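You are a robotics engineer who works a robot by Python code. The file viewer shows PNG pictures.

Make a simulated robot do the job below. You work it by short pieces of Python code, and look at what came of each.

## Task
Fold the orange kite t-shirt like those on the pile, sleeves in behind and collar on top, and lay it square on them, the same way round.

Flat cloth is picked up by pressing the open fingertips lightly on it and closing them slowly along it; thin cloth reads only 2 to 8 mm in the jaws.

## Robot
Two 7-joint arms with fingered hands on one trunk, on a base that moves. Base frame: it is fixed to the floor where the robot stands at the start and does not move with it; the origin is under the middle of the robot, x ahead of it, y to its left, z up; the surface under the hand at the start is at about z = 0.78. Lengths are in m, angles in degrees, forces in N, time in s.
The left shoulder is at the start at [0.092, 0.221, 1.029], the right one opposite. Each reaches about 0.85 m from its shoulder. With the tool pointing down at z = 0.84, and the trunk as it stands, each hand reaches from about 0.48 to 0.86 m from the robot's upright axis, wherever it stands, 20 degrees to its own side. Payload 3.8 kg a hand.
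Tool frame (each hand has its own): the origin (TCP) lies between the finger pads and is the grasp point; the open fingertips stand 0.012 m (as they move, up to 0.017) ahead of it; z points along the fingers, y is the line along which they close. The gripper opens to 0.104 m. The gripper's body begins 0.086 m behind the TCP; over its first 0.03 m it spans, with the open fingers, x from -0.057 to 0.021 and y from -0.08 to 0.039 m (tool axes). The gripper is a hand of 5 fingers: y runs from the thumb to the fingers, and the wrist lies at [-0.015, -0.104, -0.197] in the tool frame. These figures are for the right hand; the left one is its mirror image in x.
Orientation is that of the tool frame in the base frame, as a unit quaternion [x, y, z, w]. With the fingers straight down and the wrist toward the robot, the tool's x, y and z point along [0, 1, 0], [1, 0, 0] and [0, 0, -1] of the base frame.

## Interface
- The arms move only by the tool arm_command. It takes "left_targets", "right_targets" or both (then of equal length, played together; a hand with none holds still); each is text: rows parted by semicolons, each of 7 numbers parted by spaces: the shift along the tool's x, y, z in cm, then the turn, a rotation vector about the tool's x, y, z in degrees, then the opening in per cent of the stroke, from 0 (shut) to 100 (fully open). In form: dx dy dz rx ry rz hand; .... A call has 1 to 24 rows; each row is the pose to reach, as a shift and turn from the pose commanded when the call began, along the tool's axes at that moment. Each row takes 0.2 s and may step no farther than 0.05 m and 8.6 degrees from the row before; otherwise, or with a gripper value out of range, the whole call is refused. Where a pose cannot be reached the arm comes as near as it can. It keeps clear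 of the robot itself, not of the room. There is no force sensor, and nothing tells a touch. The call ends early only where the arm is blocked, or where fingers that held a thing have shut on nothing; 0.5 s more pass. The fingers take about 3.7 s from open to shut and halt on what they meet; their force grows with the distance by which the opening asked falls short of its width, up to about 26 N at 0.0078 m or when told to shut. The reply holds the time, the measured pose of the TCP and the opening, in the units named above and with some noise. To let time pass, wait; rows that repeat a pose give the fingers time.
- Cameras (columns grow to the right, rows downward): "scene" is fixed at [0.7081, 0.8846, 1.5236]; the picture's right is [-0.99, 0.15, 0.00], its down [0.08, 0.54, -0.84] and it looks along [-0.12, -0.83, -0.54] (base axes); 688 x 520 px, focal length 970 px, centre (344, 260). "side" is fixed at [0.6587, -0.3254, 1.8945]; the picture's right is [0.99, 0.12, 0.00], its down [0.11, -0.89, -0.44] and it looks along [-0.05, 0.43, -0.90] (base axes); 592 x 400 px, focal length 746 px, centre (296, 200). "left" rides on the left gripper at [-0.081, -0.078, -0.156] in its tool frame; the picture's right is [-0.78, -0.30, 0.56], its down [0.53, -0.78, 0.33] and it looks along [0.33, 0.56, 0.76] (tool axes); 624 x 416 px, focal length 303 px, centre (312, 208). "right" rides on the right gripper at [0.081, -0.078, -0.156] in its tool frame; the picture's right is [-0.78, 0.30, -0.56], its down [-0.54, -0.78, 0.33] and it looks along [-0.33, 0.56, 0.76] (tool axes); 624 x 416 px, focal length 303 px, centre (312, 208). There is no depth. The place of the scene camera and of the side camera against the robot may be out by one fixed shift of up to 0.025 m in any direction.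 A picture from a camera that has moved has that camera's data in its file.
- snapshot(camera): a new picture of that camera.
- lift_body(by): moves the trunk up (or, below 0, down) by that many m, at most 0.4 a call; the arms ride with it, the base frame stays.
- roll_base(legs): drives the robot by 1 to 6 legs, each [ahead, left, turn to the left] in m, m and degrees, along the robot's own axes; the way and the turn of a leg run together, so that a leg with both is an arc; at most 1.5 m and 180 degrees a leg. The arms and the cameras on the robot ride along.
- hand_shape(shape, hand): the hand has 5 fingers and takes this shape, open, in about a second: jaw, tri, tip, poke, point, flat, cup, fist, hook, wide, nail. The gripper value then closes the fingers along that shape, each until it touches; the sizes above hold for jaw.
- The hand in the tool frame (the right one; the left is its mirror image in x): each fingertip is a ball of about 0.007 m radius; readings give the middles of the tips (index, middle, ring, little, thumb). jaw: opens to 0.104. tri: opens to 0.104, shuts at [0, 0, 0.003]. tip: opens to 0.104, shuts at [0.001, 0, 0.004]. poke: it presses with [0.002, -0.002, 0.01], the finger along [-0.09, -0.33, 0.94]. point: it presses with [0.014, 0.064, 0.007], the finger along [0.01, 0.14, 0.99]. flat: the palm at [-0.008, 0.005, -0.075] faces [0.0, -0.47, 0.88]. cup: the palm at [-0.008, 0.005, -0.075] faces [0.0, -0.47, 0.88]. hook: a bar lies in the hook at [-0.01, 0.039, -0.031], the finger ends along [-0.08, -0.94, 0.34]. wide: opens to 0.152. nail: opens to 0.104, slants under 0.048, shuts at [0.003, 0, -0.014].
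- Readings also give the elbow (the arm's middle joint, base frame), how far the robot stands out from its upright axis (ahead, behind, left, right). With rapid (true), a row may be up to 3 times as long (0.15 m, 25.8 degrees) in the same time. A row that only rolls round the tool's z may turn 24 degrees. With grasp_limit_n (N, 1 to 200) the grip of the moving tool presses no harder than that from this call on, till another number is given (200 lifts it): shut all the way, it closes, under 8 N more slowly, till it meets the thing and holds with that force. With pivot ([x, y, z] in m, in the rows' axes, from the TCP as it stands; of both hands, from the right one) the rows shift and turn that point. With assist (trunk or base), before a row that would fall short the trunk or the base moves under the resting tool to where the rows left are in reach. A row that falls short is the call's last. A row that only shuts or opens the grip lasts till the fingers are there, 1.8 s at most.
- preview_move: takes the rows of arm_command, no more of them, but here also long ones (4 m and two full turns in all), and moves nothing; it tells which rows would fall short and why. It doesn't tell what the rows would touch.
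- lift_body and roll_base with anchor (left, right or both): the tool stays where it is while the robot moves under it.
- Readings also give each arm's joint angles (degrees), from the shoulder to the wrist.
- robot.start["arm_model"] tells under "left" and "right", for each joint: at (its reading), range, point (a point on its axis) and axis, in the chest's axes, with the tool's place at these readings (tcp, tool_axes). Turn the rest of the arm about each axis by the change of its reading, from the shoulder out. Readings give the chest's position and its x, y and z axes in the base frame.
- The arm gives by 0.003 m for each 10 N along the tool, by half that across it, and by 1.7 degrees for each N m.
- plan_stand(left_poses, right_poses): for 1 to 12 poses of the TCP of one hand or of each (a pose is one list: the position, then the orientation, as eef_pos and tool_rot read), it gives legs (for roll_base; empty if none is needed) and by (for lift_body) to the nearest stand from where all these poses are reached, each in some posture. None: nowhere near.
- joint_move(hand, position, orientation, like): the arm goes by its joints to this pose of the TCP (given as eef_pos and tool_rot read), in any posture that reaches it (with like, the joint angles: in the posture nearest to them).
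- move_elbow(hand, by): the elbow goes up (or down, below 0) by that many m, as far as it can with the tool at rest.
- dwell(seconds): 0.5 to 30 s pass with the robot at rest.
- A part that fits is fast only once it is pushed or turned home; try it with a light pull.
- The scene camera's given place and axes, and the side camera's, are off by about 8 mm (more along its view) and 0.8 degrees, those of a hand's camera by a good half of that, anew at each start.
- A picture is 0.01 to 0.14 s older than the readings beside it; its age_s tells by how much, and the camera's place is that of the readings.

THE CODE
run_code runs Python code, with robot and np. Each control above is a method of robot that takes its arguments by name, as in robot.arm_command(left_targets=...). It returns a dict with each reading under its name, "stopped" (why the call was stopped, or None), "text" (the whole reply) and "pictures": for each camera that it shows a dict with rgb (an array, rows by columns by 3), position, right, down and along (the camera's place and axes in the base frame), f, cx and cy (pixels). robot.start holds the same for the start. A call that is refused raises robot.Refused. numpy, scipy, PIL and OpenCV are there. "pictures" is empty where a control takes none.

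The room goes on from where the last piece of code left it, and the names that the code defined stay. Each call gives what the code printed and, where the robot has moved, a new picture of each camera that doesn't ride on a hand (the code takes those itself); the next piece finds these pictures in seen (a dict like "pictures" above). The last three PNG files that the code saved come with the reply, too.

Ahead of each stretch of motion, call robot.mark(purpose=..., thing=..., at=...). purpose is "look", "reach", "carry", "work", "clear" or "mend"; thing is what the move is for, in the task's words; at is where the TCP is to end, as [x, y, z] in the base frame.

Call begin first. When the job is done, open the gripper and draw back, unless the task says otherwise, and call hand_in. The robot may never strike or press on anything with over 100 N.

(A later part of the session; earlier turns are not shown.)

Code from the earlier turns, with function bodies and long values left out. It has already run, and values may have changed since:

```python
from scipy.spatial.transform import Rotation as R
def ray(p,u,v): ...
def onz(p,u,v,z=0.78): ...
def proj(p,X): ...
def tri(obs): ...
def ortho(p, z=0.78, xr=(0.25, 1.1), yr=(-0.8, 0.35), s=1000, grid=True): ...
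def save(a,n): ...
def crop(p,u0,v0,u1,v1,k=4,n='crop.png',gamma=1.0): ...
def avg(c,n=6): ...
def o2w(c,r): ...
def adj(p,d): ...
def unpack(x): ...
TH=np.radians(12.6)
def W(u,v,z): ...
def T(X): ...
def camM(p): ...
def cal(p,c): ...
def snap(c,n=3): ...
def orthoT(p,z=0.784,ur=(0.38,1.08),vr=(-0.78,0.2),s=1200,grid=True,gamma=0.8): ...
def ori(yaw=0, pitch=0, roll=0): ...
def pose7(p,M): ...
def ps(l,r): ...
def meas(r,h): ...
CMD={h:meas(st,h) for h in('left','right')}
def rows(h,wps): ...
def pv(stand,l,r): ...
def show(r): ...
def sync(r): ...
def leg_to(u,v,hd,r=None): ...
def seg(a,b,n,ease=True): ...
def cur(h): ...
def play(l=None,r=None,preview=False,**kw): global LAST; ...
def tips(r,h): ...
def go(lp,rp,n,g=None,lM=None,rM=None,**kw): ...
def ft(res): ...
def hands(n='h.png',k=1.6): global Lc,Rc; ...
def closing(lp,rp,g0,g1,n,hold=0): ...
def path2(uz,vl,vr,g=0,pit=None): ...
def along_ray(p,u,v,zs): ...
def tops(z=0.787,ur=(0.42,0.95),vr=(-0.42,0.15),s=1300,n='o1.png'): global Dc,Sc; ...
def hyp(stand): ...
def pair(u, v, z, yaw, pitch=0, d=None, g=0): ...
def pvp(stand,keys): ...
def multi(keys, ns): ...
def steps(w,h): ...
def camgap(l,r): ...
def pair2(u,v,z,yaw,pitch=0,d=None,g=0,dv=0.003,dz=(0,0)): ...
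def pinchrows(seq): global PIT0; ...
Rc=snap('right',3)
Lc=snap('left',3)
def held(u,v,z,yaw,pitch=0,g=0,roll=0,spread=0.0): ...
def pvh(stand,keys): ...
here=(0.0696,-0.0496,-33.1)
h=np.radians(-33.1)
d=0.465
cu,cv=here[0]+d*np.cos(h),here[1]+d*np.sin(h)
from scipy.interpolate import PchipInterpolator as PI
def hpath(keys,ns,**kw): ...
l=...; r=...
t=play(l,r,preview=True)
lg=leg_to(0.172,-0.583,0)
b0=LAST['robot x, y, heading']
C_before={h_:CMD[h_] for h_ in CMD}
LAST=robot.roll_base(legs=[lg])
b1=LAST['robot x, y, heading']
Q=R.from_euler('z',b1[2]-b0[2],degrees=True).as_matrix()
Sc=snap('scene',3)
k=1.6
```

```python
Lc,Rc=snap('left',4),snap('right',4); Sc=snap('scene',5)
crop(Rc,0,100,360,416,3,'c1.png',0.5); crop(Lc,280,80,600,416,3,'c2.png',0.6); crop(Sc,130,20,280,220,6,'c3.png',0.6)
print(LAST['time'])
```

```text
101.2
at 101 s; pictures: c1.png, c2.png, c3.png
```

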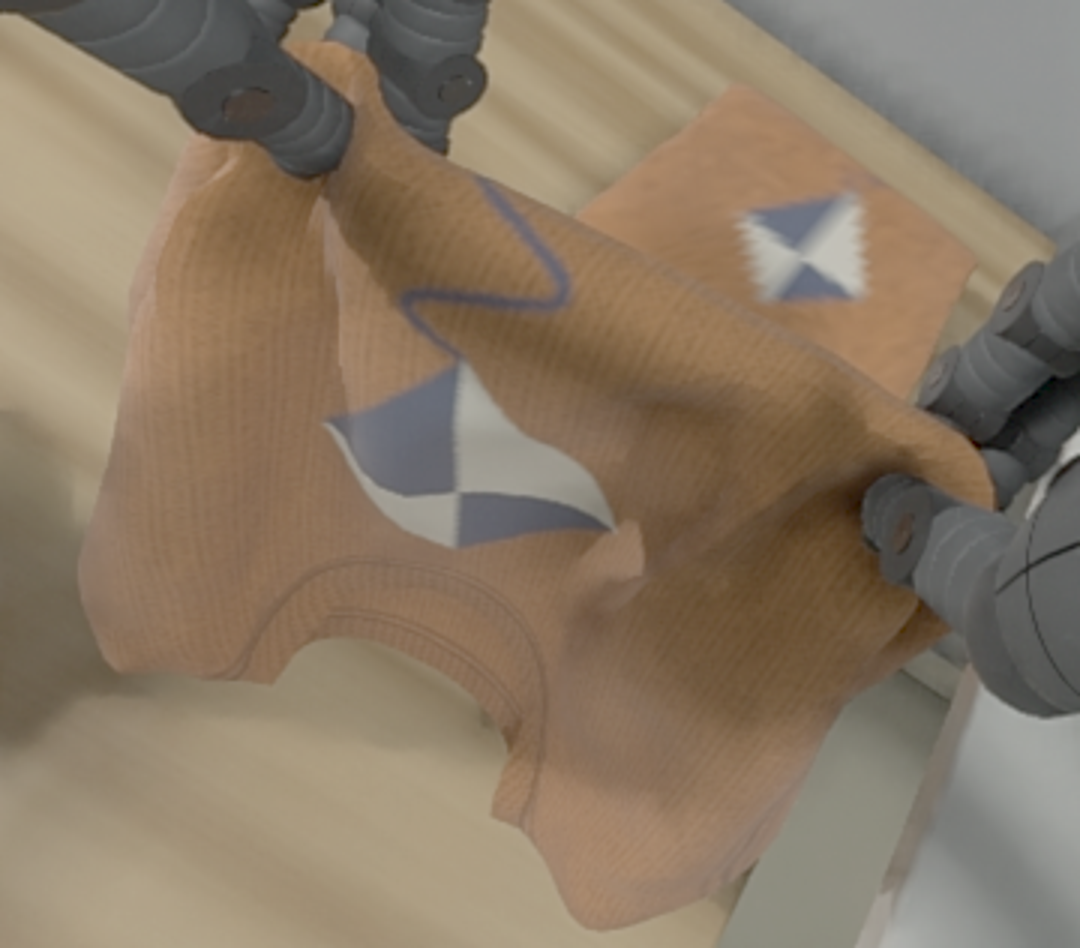

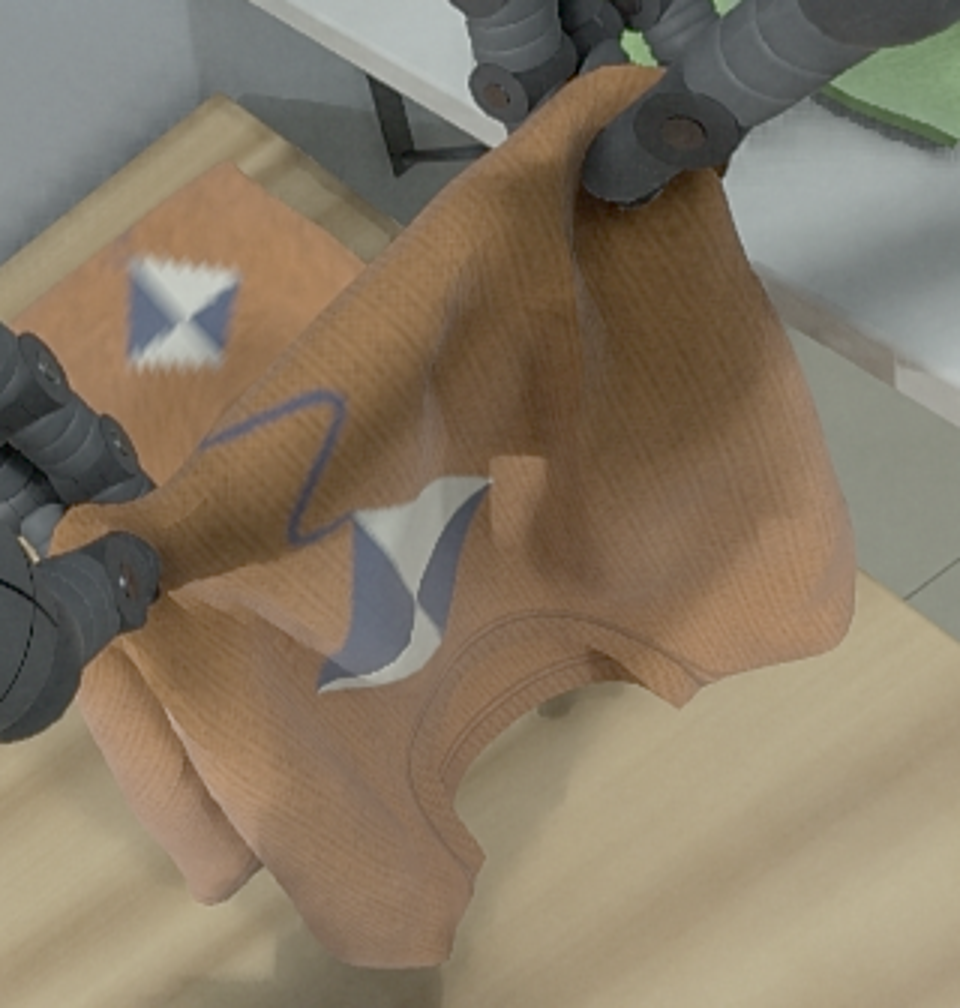

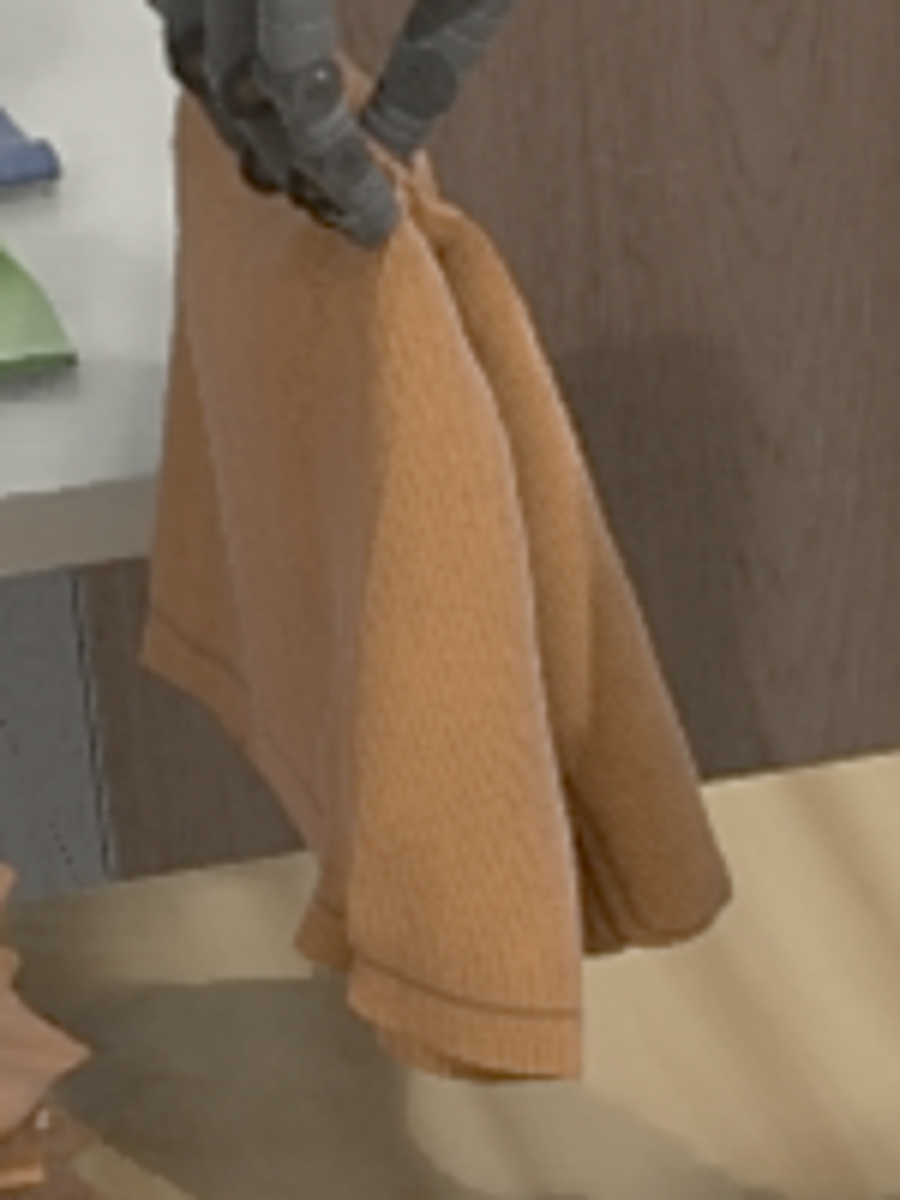

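```python
# re-base the pair on the present poses
C0=(CMD['left'][0]+CMD['right'][0])/2; yaw0=b1[2]-12.6; Y0=R.from_euler('z',TH+np.radians(yaw0)).as_matrix()
REL={h_:(Y0.T@(CMD[h_][0]-C0),Y0.T@CMD[h_][1]) for h_ in CMD}
c=T(C0); print(c,yaw0,{h_:np.round(REL[h_][0],4) for h_ in REL})
VP=-0.584
def lay(pit,uf=0.91):
    return [(c[0],c[1],c[2],yaw0,0),(0.66,VP,1.025,-0.5,0),(0.70,VP,1.014,0,0),(0.735,VP,1.003,0,pit*0.2),(0.765,VP,0.984,0,pit*0.4),(0.795,VP,0.958,0,pit*0.6),(0.825,VP,0.931,0,pit*0.8),(0.853,VP,0.906,0,pit),(0.878,VP,0.886,0,pit),(0.898,VP,0.872,0,pit),(uf,VP,0.866,0,pit)]
for pit in (-10,-15,-20):
    l,r=hpath(lay(pit),[3,2,2,2,2,2,2,2,2,2]); print(pit); t=play(l,r,preview=True)
```

```text
[ 0.61827495 -0.58844414  1.04505   ] -1.799999999999999 {'left': array([-0.0029,  0.0669, -0.0006]), 'right': array([ 0.0029, -0.0669,  0.0006])}
-10
every row is in reach
-15
every row is in reach
-20
right hand would fall short: row 20, 21 (row 20: the arm is stretched; short by 0.005 m and 0.0 degrees; the last pose is in reach with the trunk moved by -0.05 m; with assist the robot looks for a place from which the rows are in reach)
at 101 s; pictures: scene, side
```

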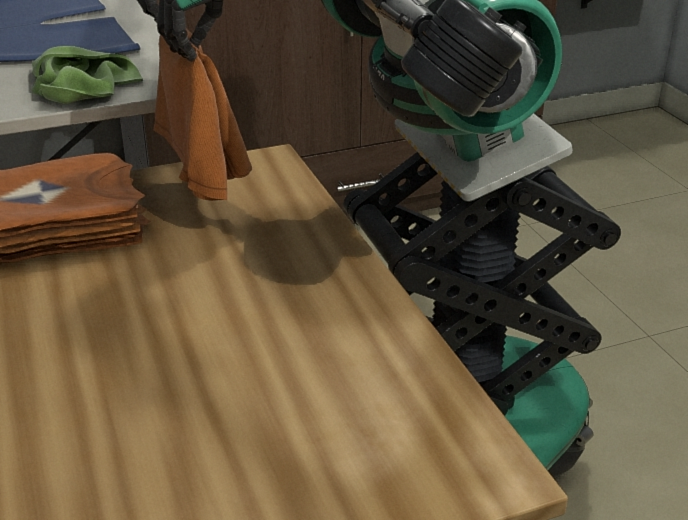

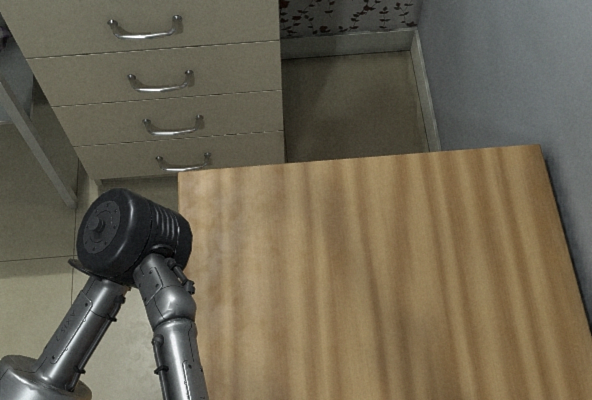

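```python
robot.mark(purpose='carry',thing='folded orange kite t-shirt, onto the pile',at=[float(a) for a in W(0.907,-0.517,0.866)])
K=lay(-15); K[1]=(0.66,VP,1.028,-0.5,0); K[2]=(0.70,VP,1.018,0,0); K[3]=(0.735,VP,1.006,0,-3)
l,r=hpath(K[:7],[4,3,3,3,3,3])
res=play(l,r); ft(res); hands()
Sc=snap('scene',3); crop(Sc,0,60,220,280,5,'c1.png',0.6)
```

```text
t 106.0 stop None | base [0.273, -0.5241, 10.8]
 left T[ 0.8224 -0.5162  0.9301] cmdz 0.9311 open 0.0000
 right T[ 0.8281 -0.6499  0.9312] cmdz 0.9309 open 0.0028
left [[-0.0041, 0.01, 0.0061], [0.0122, 0.0079, 0.0052], [0.0277, 0.001, 0.0005], [0.0438, 0.0017, -0.0119], [-0.0001, -0.0021, 0.0007]] tipz [0.9239 0.9215 0.9236 0.9321 0.9297]
right [[0.0038, 0.0138, 0.0052], [-0.0114, 0.0072, 0.0036], [-0.0286, 0.0031, 0.0], [-0.0429, 0.0047, -0.0122], [0.0042, -0.0034, 0.0004]] tipz [0.9258 0.9247 0.925  0.9337 0.932 ]
at 106 s; pictures: scene, side, h.png, c1.png
```

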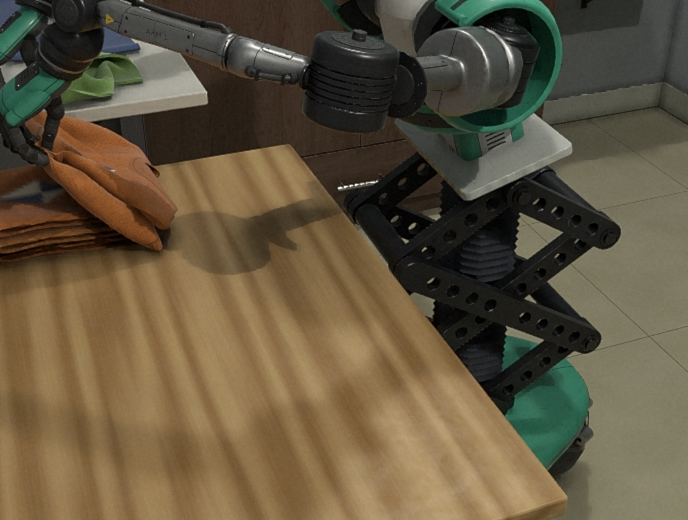

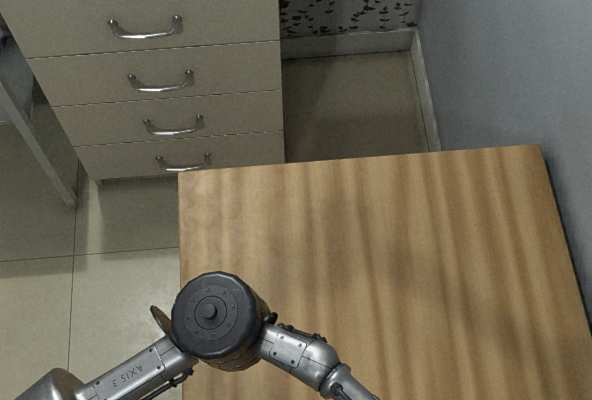

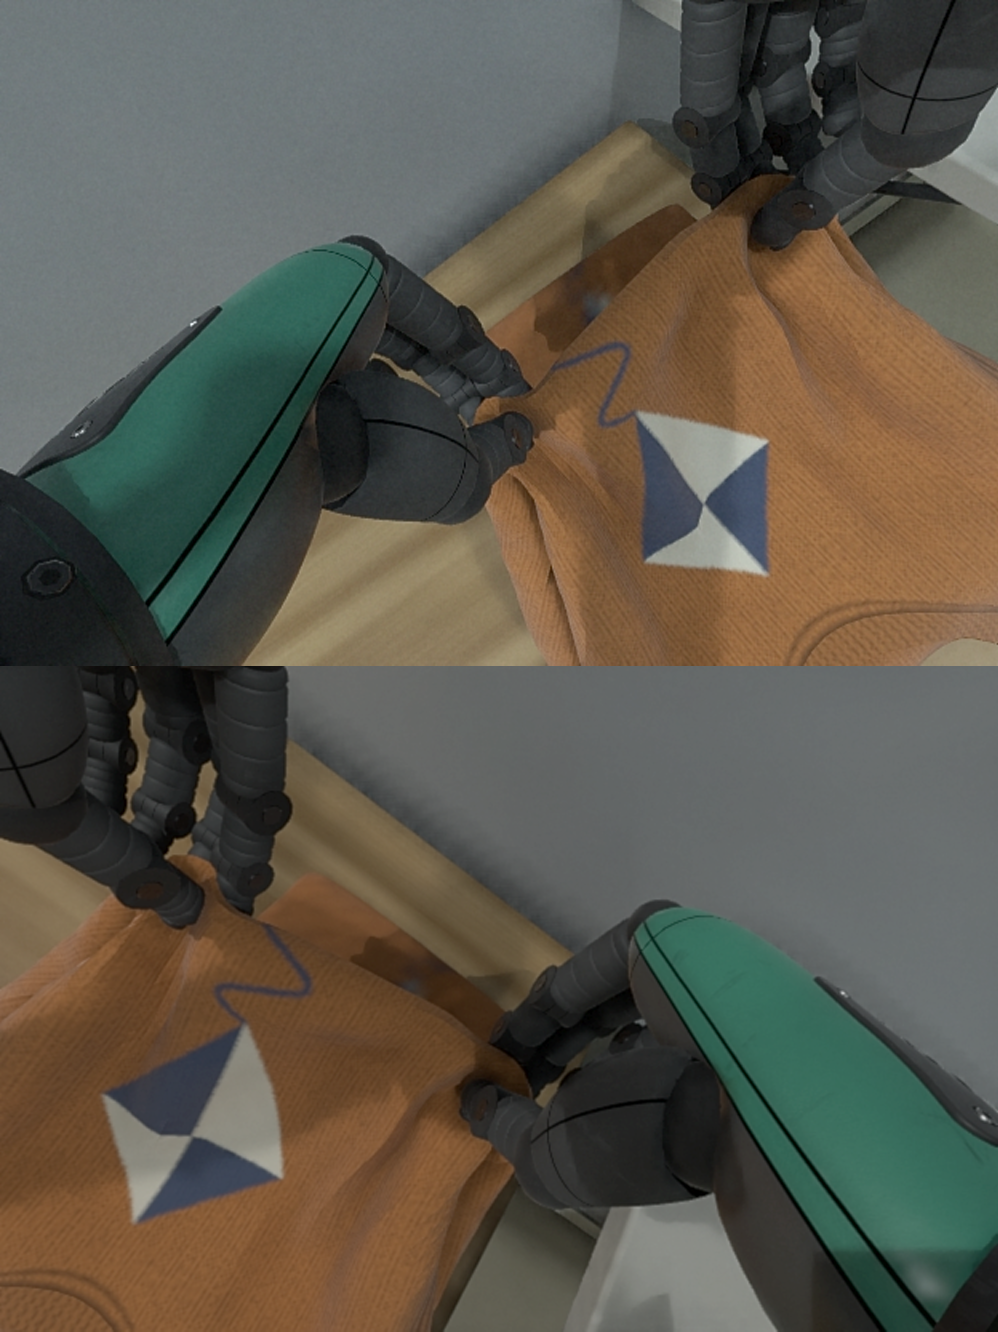

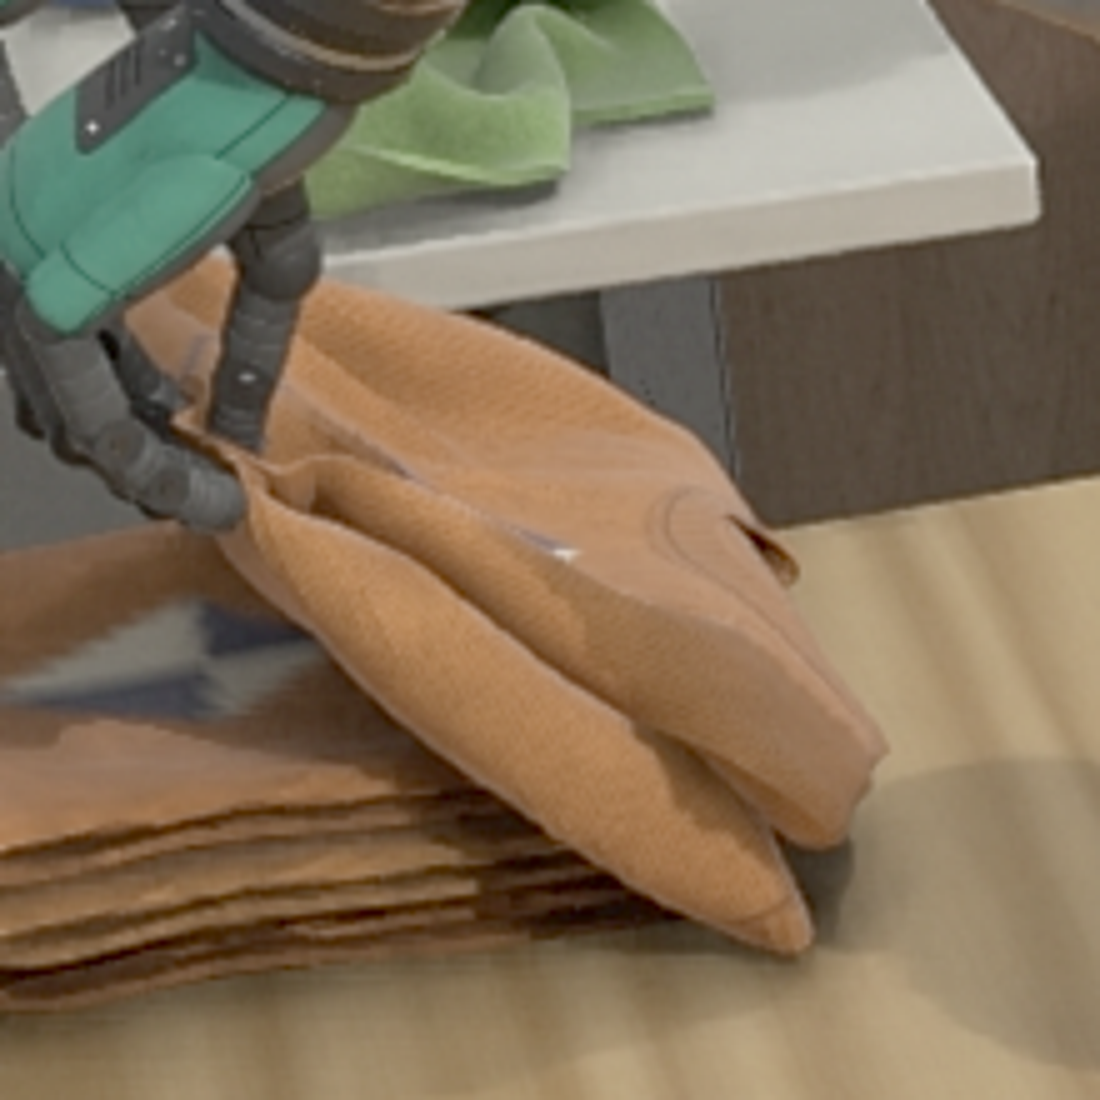

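```python
for uv in [(161,250),(125,236),(100,216),(167,229),(177,209)]:
    print(uv,[np.round(T(onz(Sc,*uv,z)),3) for z in (0.79,0.81,0.83,0.85)])
print('kite c',T(tri([(Lc,704/k,504/k),(Rc,191/k,471/k)])[0]))
save(np.hstack([orthoT(Lc,0.86,(0.62,0.97),(-0.75,-0.42),2200),orthoT(Rc,0.86,(0.62,0.97),(-0.75,-0.42),2200)]),'o2.png')
```

```text
(161, 250) [array([ 0.699, -0.446,  0.79 ]), array([ 0.705, -0.414,  0.81 ]), array([ 0.71 , -0.381,  0.83 ]), array([ 0.715, -0.349,  0.85 ])]
(125, 236) [array([ 0.739, -0.501,  0.79 ]), array([ 0.743, -0.467,  0.81 ]), array([ 0.747, -0.433,  0.83 ]), array([ 0.751, -0.399,  0.85 ])]
(100, 216) [array([ 0.762, -0.57 ,  0.79 ]), array([ 0.765, -0.534,  0.81 ]), array([ 0.769, -0.498,  0.83 ]), array([ 0.772, -0.463,  0.85 ])]
(167, 229) [array([ 0.679, -0.499,  0.79 ]), array([ 0.685, -0.465,  0.81 ]), array([ 0.691, -0.431,  0.83 ]), array([ 0.696, -0.397,  0.85 ])]
(177, 209) [array([ 0.653, -0.55 ,  0.79 ]), array([ 0.659, -0.515,  0.81 ]), array([ 0.666, -0.48 ,  0.83 ]), array([ 0.672, -0.445,  0.85 ])]
kite c [ 0.75930917 -0.55977823  0.84733433]
at 106 s; pictures: o2.png
```

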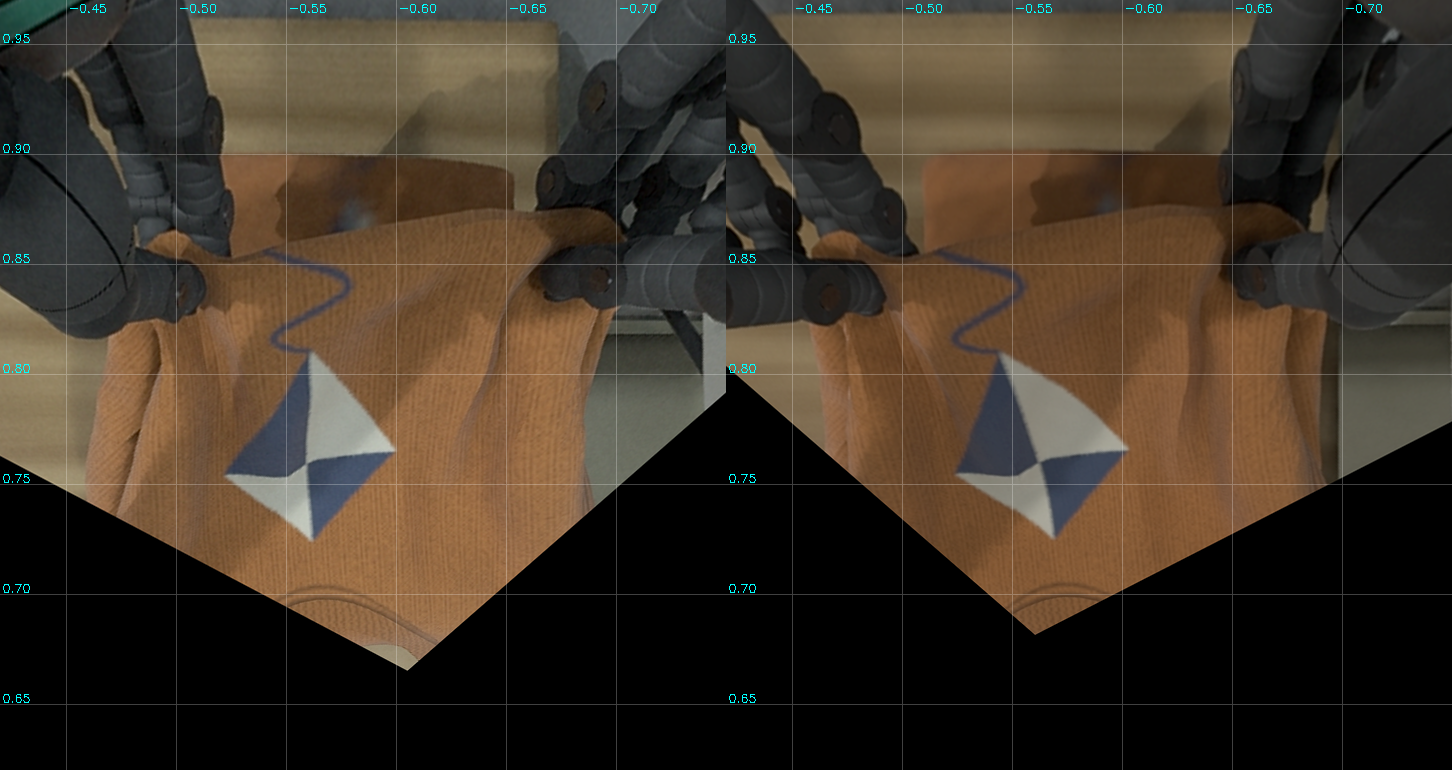

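```python
K=[(0.825,VP,0.931,0,-12),(0.855,-0.587,0.912,0,-15),(0.882,-0.589,0.893,0,-15),(0.900,-0.588,0.878,0,-15),(0.910,-0.586,0.869,0,-15)]
l,r=hpath(K,[3,3,3,3]); t=play(l,r,preview=True)
if 'every row' in t:
    res=play(l,r); ft(res); hands()
    Sc=snap('scene',4); crop(Sc,0,100,200,280,6,'c1.png',0.6)
    save(np.hstack([orthoT(Lc,0.852,(0.66,0.97),(-0.75,-0.42),2200),orthoT(Rc,0.852,(0.66,0.97),(-0.75,-0.42),2200)]),'o2.png')
```

```text
every row is in reach
t 108.9 stop None | base [0.273, -0.5241, 10.8]
 left T[ 0.907  -0.5183  0.8683] cmdz 0.8692 open 0.0000
 right T[ 0.9127 -0.6526  0.8692] cmdz 0.8688 open 0.0028
left [[-0.0041, 0.01, 0.0061], [0.0122, 0.0079, 0.0052], [0.0277, 0.001, 0.0005], [0.0438, 0.0017, -0.0119], [-0.0001, -0.0021, 0.0007]] tipz [0.8617 0.8593 0.8615 0.8697 0.868 ]
right [[0.0038, 0.0138, 0.0052], [-0.0114, 0.0072, 0.0036], [-0.0286, 0.0031, 0.0], [-0.0429, 0.0047, -0.0122], [0.0042, -0.0034, 0.0004]] tipz [0.8632 0.8623 0.8625 0.871  0.8702]
at 109 s; pictures: scene, side, h.png, c1.png, o2.png
```

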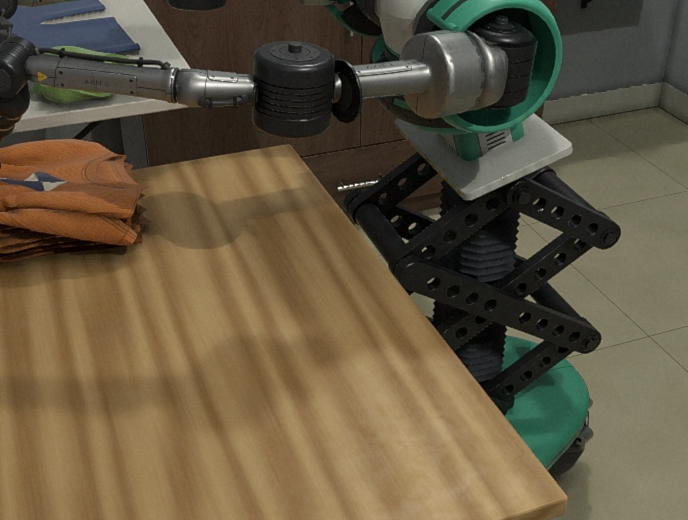

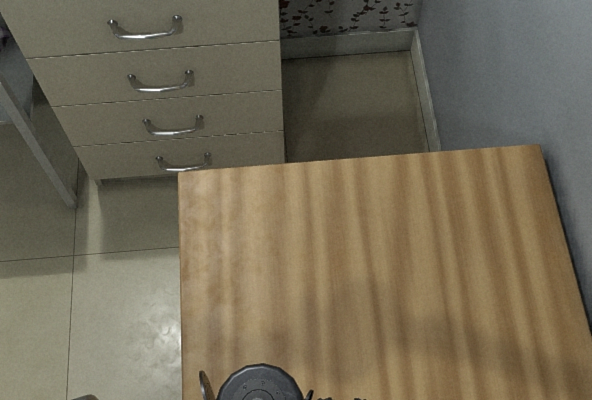

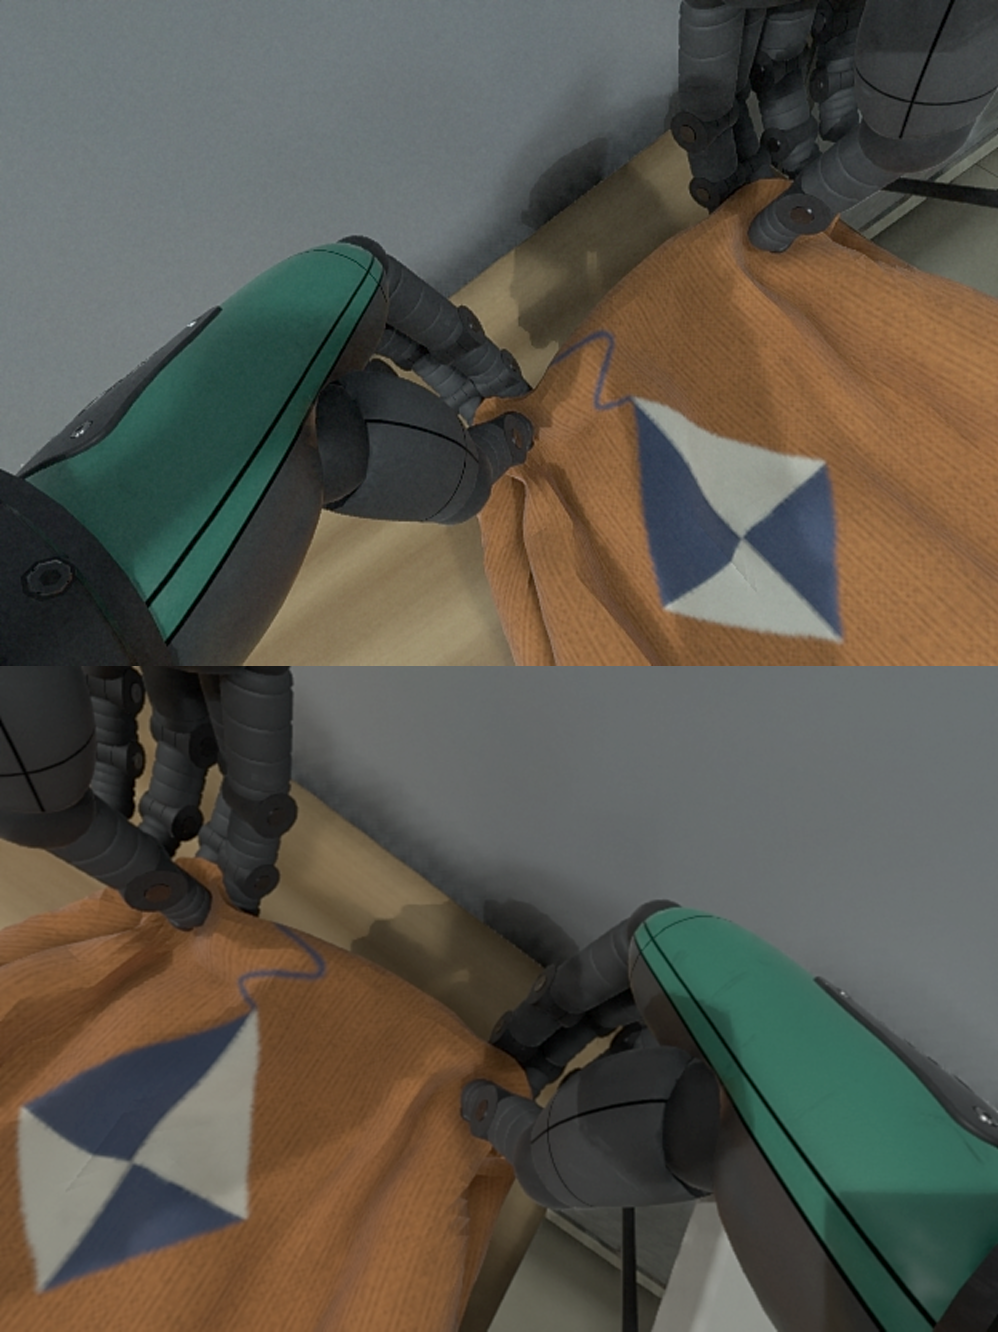

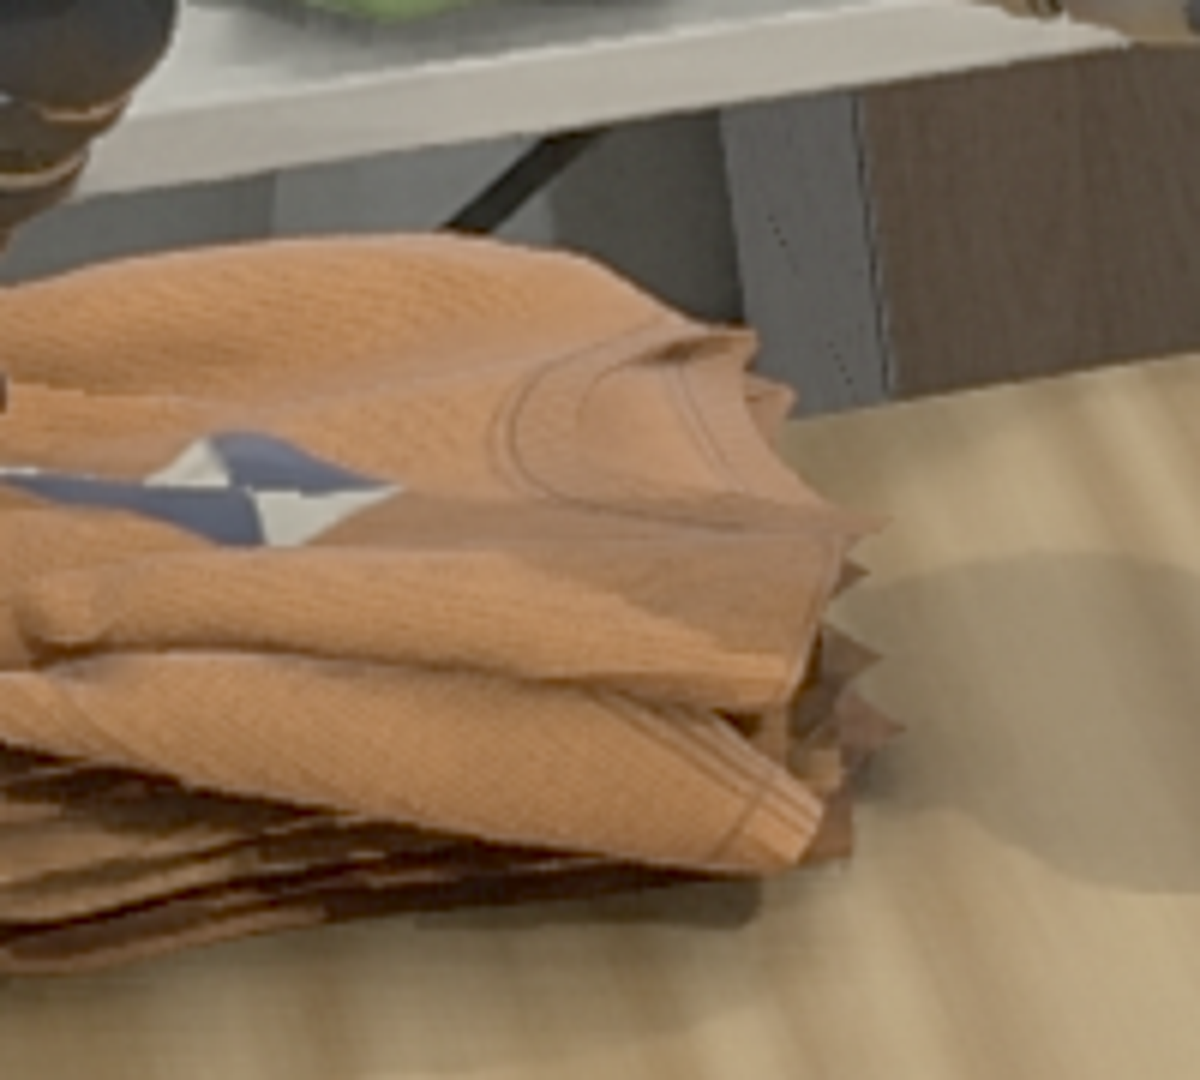

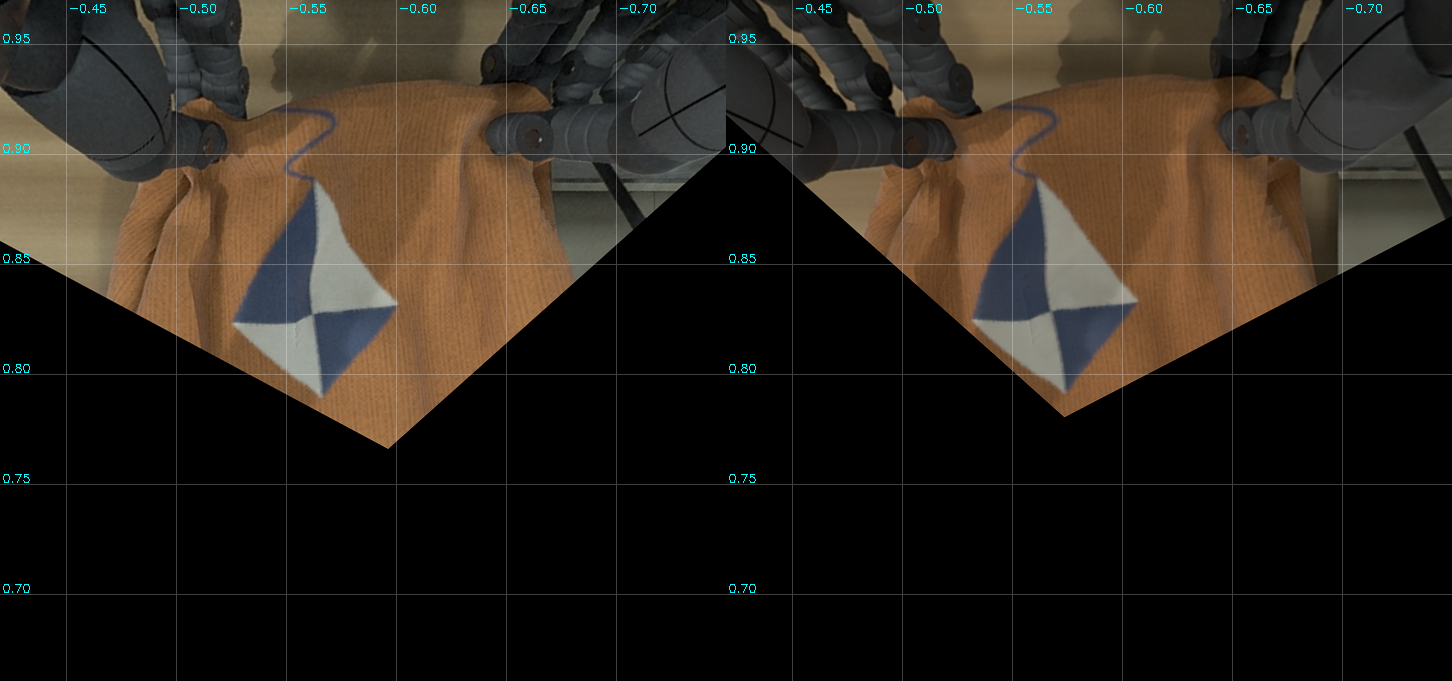

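```python
robot.mark(purpose='clear',thing='folded orange kite t-shirt on the pile',at=[float(a) for a in W(0.72,-0.5,0.99)])
K=[(0.909,0.865,-15,0),(0.909,0.864,-15,7),(0.909,0.865,-15,14),(0.909,0.867,-15,21),(0.909,0.870,-15,27),(0.910,0.875,-15,33),(0.910,0.884,-14,38),(0.908,0.898,-12,42),(0.903,0.916,-9,45),(0.892,0.936,-6,45),(0.872,0.955,-3,45),(0.845,0.971,0,45),(0.812,0.982,0,45),(0.778,0.988,0,45),(0.75,0.99,0,45),(0.735,0.99,0,45)]
ks=[held(u,-0.586,z,0,p,g,spread=max(0,i-8)*0.004) for i,(u,z,p,g) in enumerate(K)]
l=[k_[0] for k_ in ks]; r=[k_[1] for k_ in ks]
t=play(l,r,preview=True)
if 'every row' in t:
    res=play(l,r); hands()
    Sc=snap('scene',4); crop(Sc,0,100,200,280,6,'c1.png',0.6)
    save(np.hstack([orthoT(Lc,0.845,(0.66,0.97),(-0.75,-0.42),2200),orthoT(Rc,0.845,(0.66,0.97),(-0.75,-0.42),2200)]),'o2.png')
```

```text
every row is in reach
t 112.7 stop None | base [0.273, -0.5241, 10.8]
 left T[ 0.732  -0.5042  0.989 ] cmdz 0.9894 open 0.0451
 right T[ 0.7386 -0.6671  0.9908] cmdz 0.9906 open 0.0465
at 113 s; pictures: scene, side, h.png, c1.png, o2.png
```

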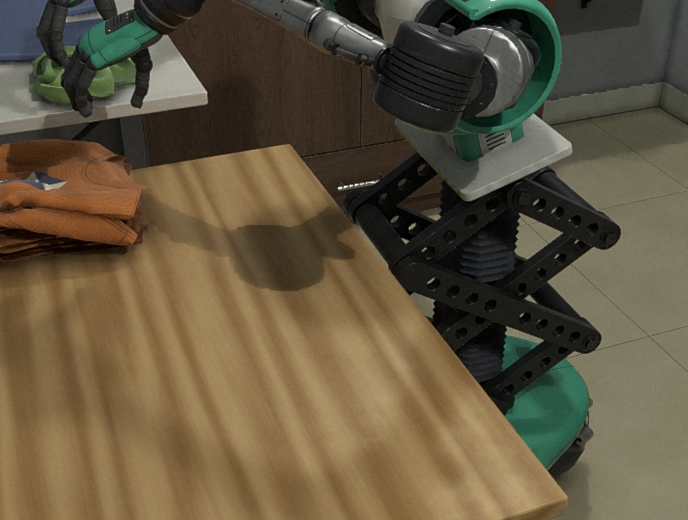

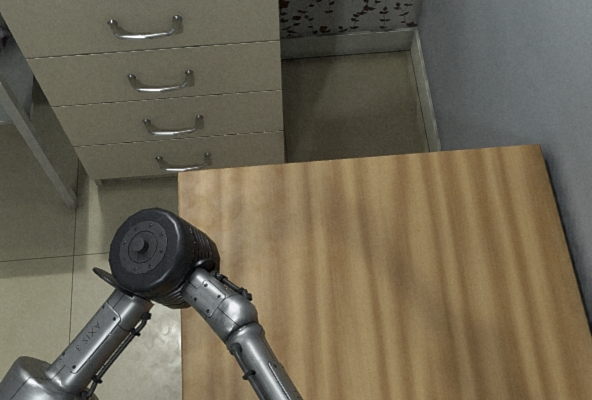

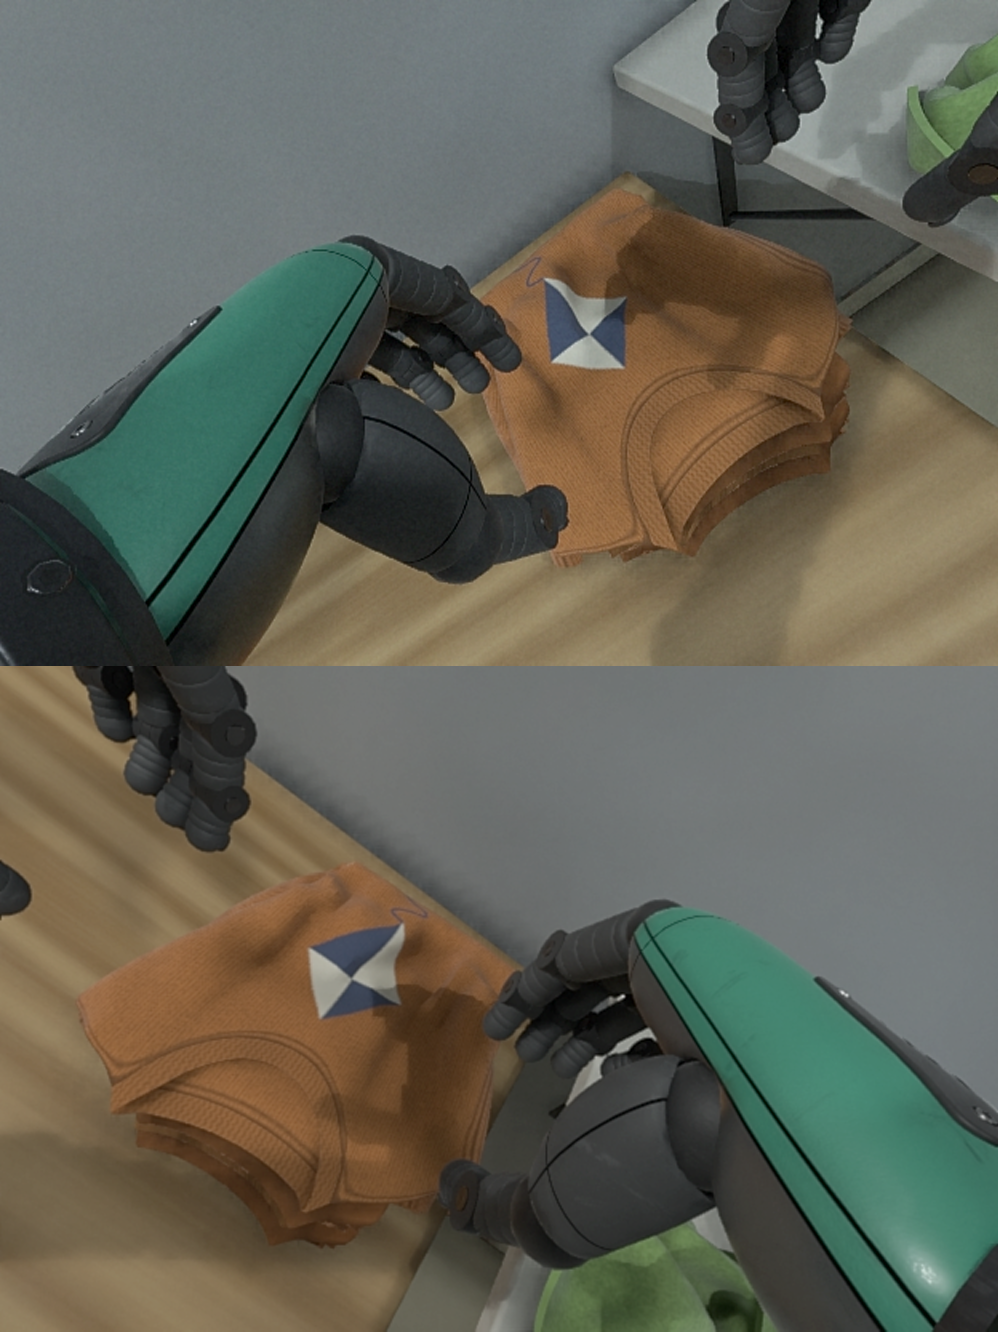

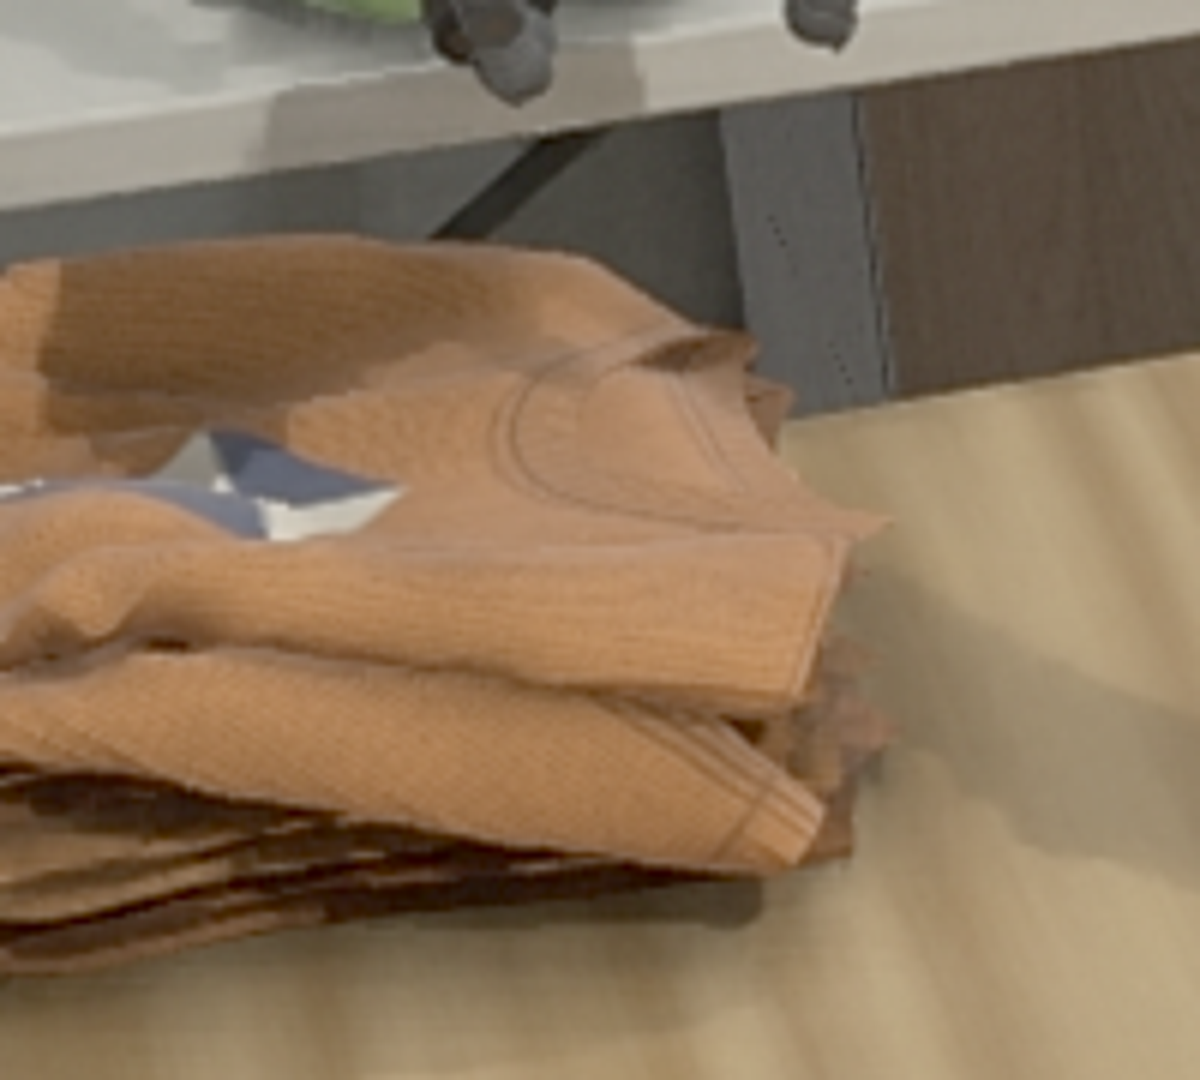

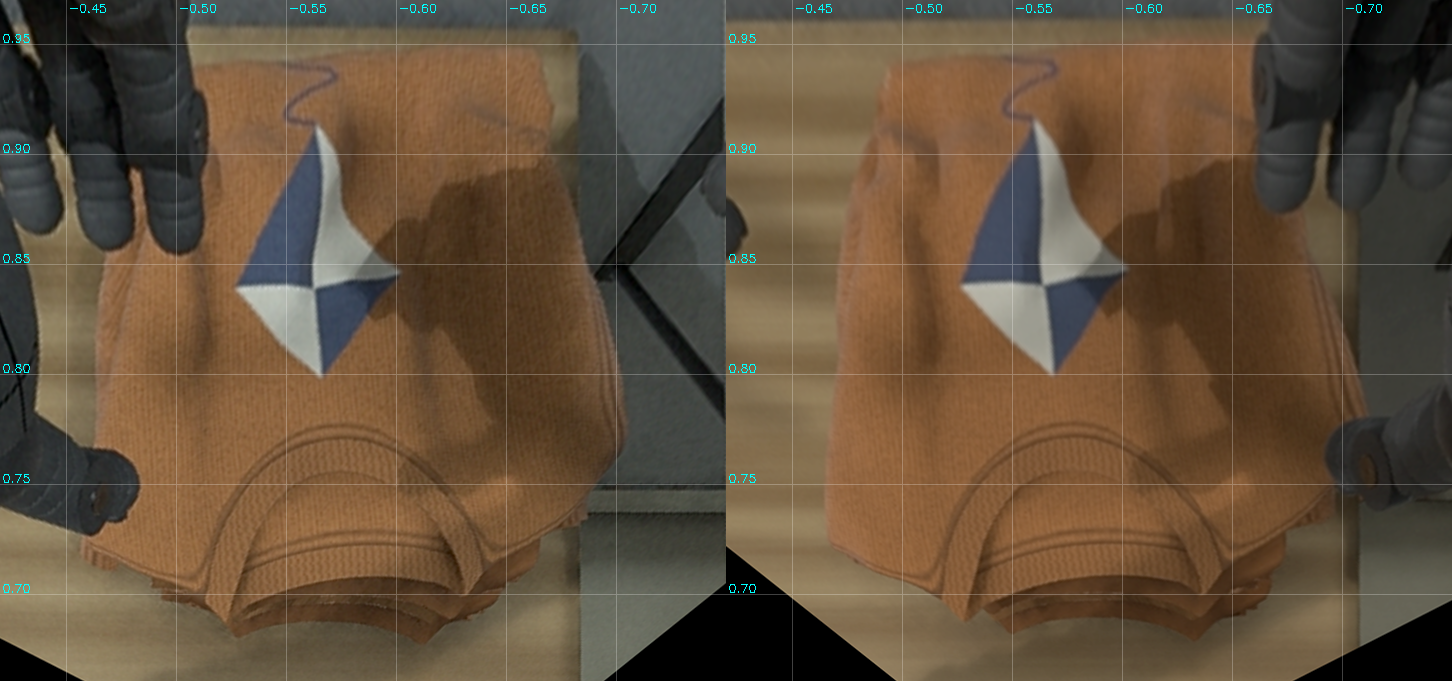

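```python
Ltop,Rtop=Lc,Rc
for n,o in [('kite c',[(Lc,588/k,335/k),(Rc,352/k,312/k)]),('collar tip L',[(Lc,680/k,553/k),(Rc,113/k,447/k),(Sc,148,186.5)]),('collar tip R',[(Lc,823/k,422/k),(Rc,310/k,549/k),(Sc,126,156)]),('shoulder R',[(Lc,833/k,283/k),(Sc,98,143)]),('shoulder L',[(Rc,78/k,336/k),(Sc,133,216)]),('hem seam corner',[(Lc,578/k,565/k),(Sc,137,234.5)]),('hem fold end',[(Lc,556/k,562/k),(Sc,133,244)])]:
    X,e=tri(o); print(n,np.round(T(X),3),e)
lk=(W(0.655,-0.445,0.875),ori(-5,40,0),45); rk=(W(0.655,-0.715,0.875),ori(5,40,0),45)
lm=(W(0.675,-0.465,0.95),ori(-8,20,5),45); rm=(W(0.675,-0.70,0.95),ori(8,20,-5),45)
l,r=multi([(lm,rm),(lk,rk)],[5,6]); print(camgap(l,r)); t=play(l,r,preview=True)
```

```text
kite c [ 0.846 -0.562  0.836] [array([-0.6, -0.8]), array([-0.6,  0.8])]
collar tip L [ 0.689 -0.527  0.845] [array([ 0.5, -6.8]), array([-1.3, -3. ]), array([3.9, 0.9])]
collar tip R [ 0.702 -0.637  0.843] [array([ 3.2, -6.7]), array([-3.3, -3.5]), array([2.5, 1.5])]
shoulder R [ 0.745 -0.688  0.856] [array([3.7, 9.2]), array([-5.8, -2.9])]
shoulder L [ 0.726 -0.466  0.838] [array([ 3. , -1.5]), array([1.8, 0.1])]
hem seam corner [ 0.723 -0.462  0.81 ] [array([-1.3, -3.9]), array([2.8, 0.3])]
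hem fold end [ 0.733 -0.448  0.805] [array([-0.8, -2.7]), array([2. , 0.3])]
0.10660645268651321
left hand would fall short: row 7, 8, 9, 10, 11 (row 7: joint 4 at its end (1 is at the shoulder); short by 0.007 m and 2.0 degrees; the last pose is in reach with the trunk moved by 0.05 m; with assist the robot looks for a place from which the rows are in reach)
right hand would fall short: row 8, 9, 10, 11 (row 8: joint 4 at its end (1 is at the shoulder); short by 0.01 m and 3.0 degrees; the last pose is in reach with the trunk moved by 0.05 m; with assist the robot looks for a place from which the rows are in reach)
at 113 s; pictures: scene, side
```

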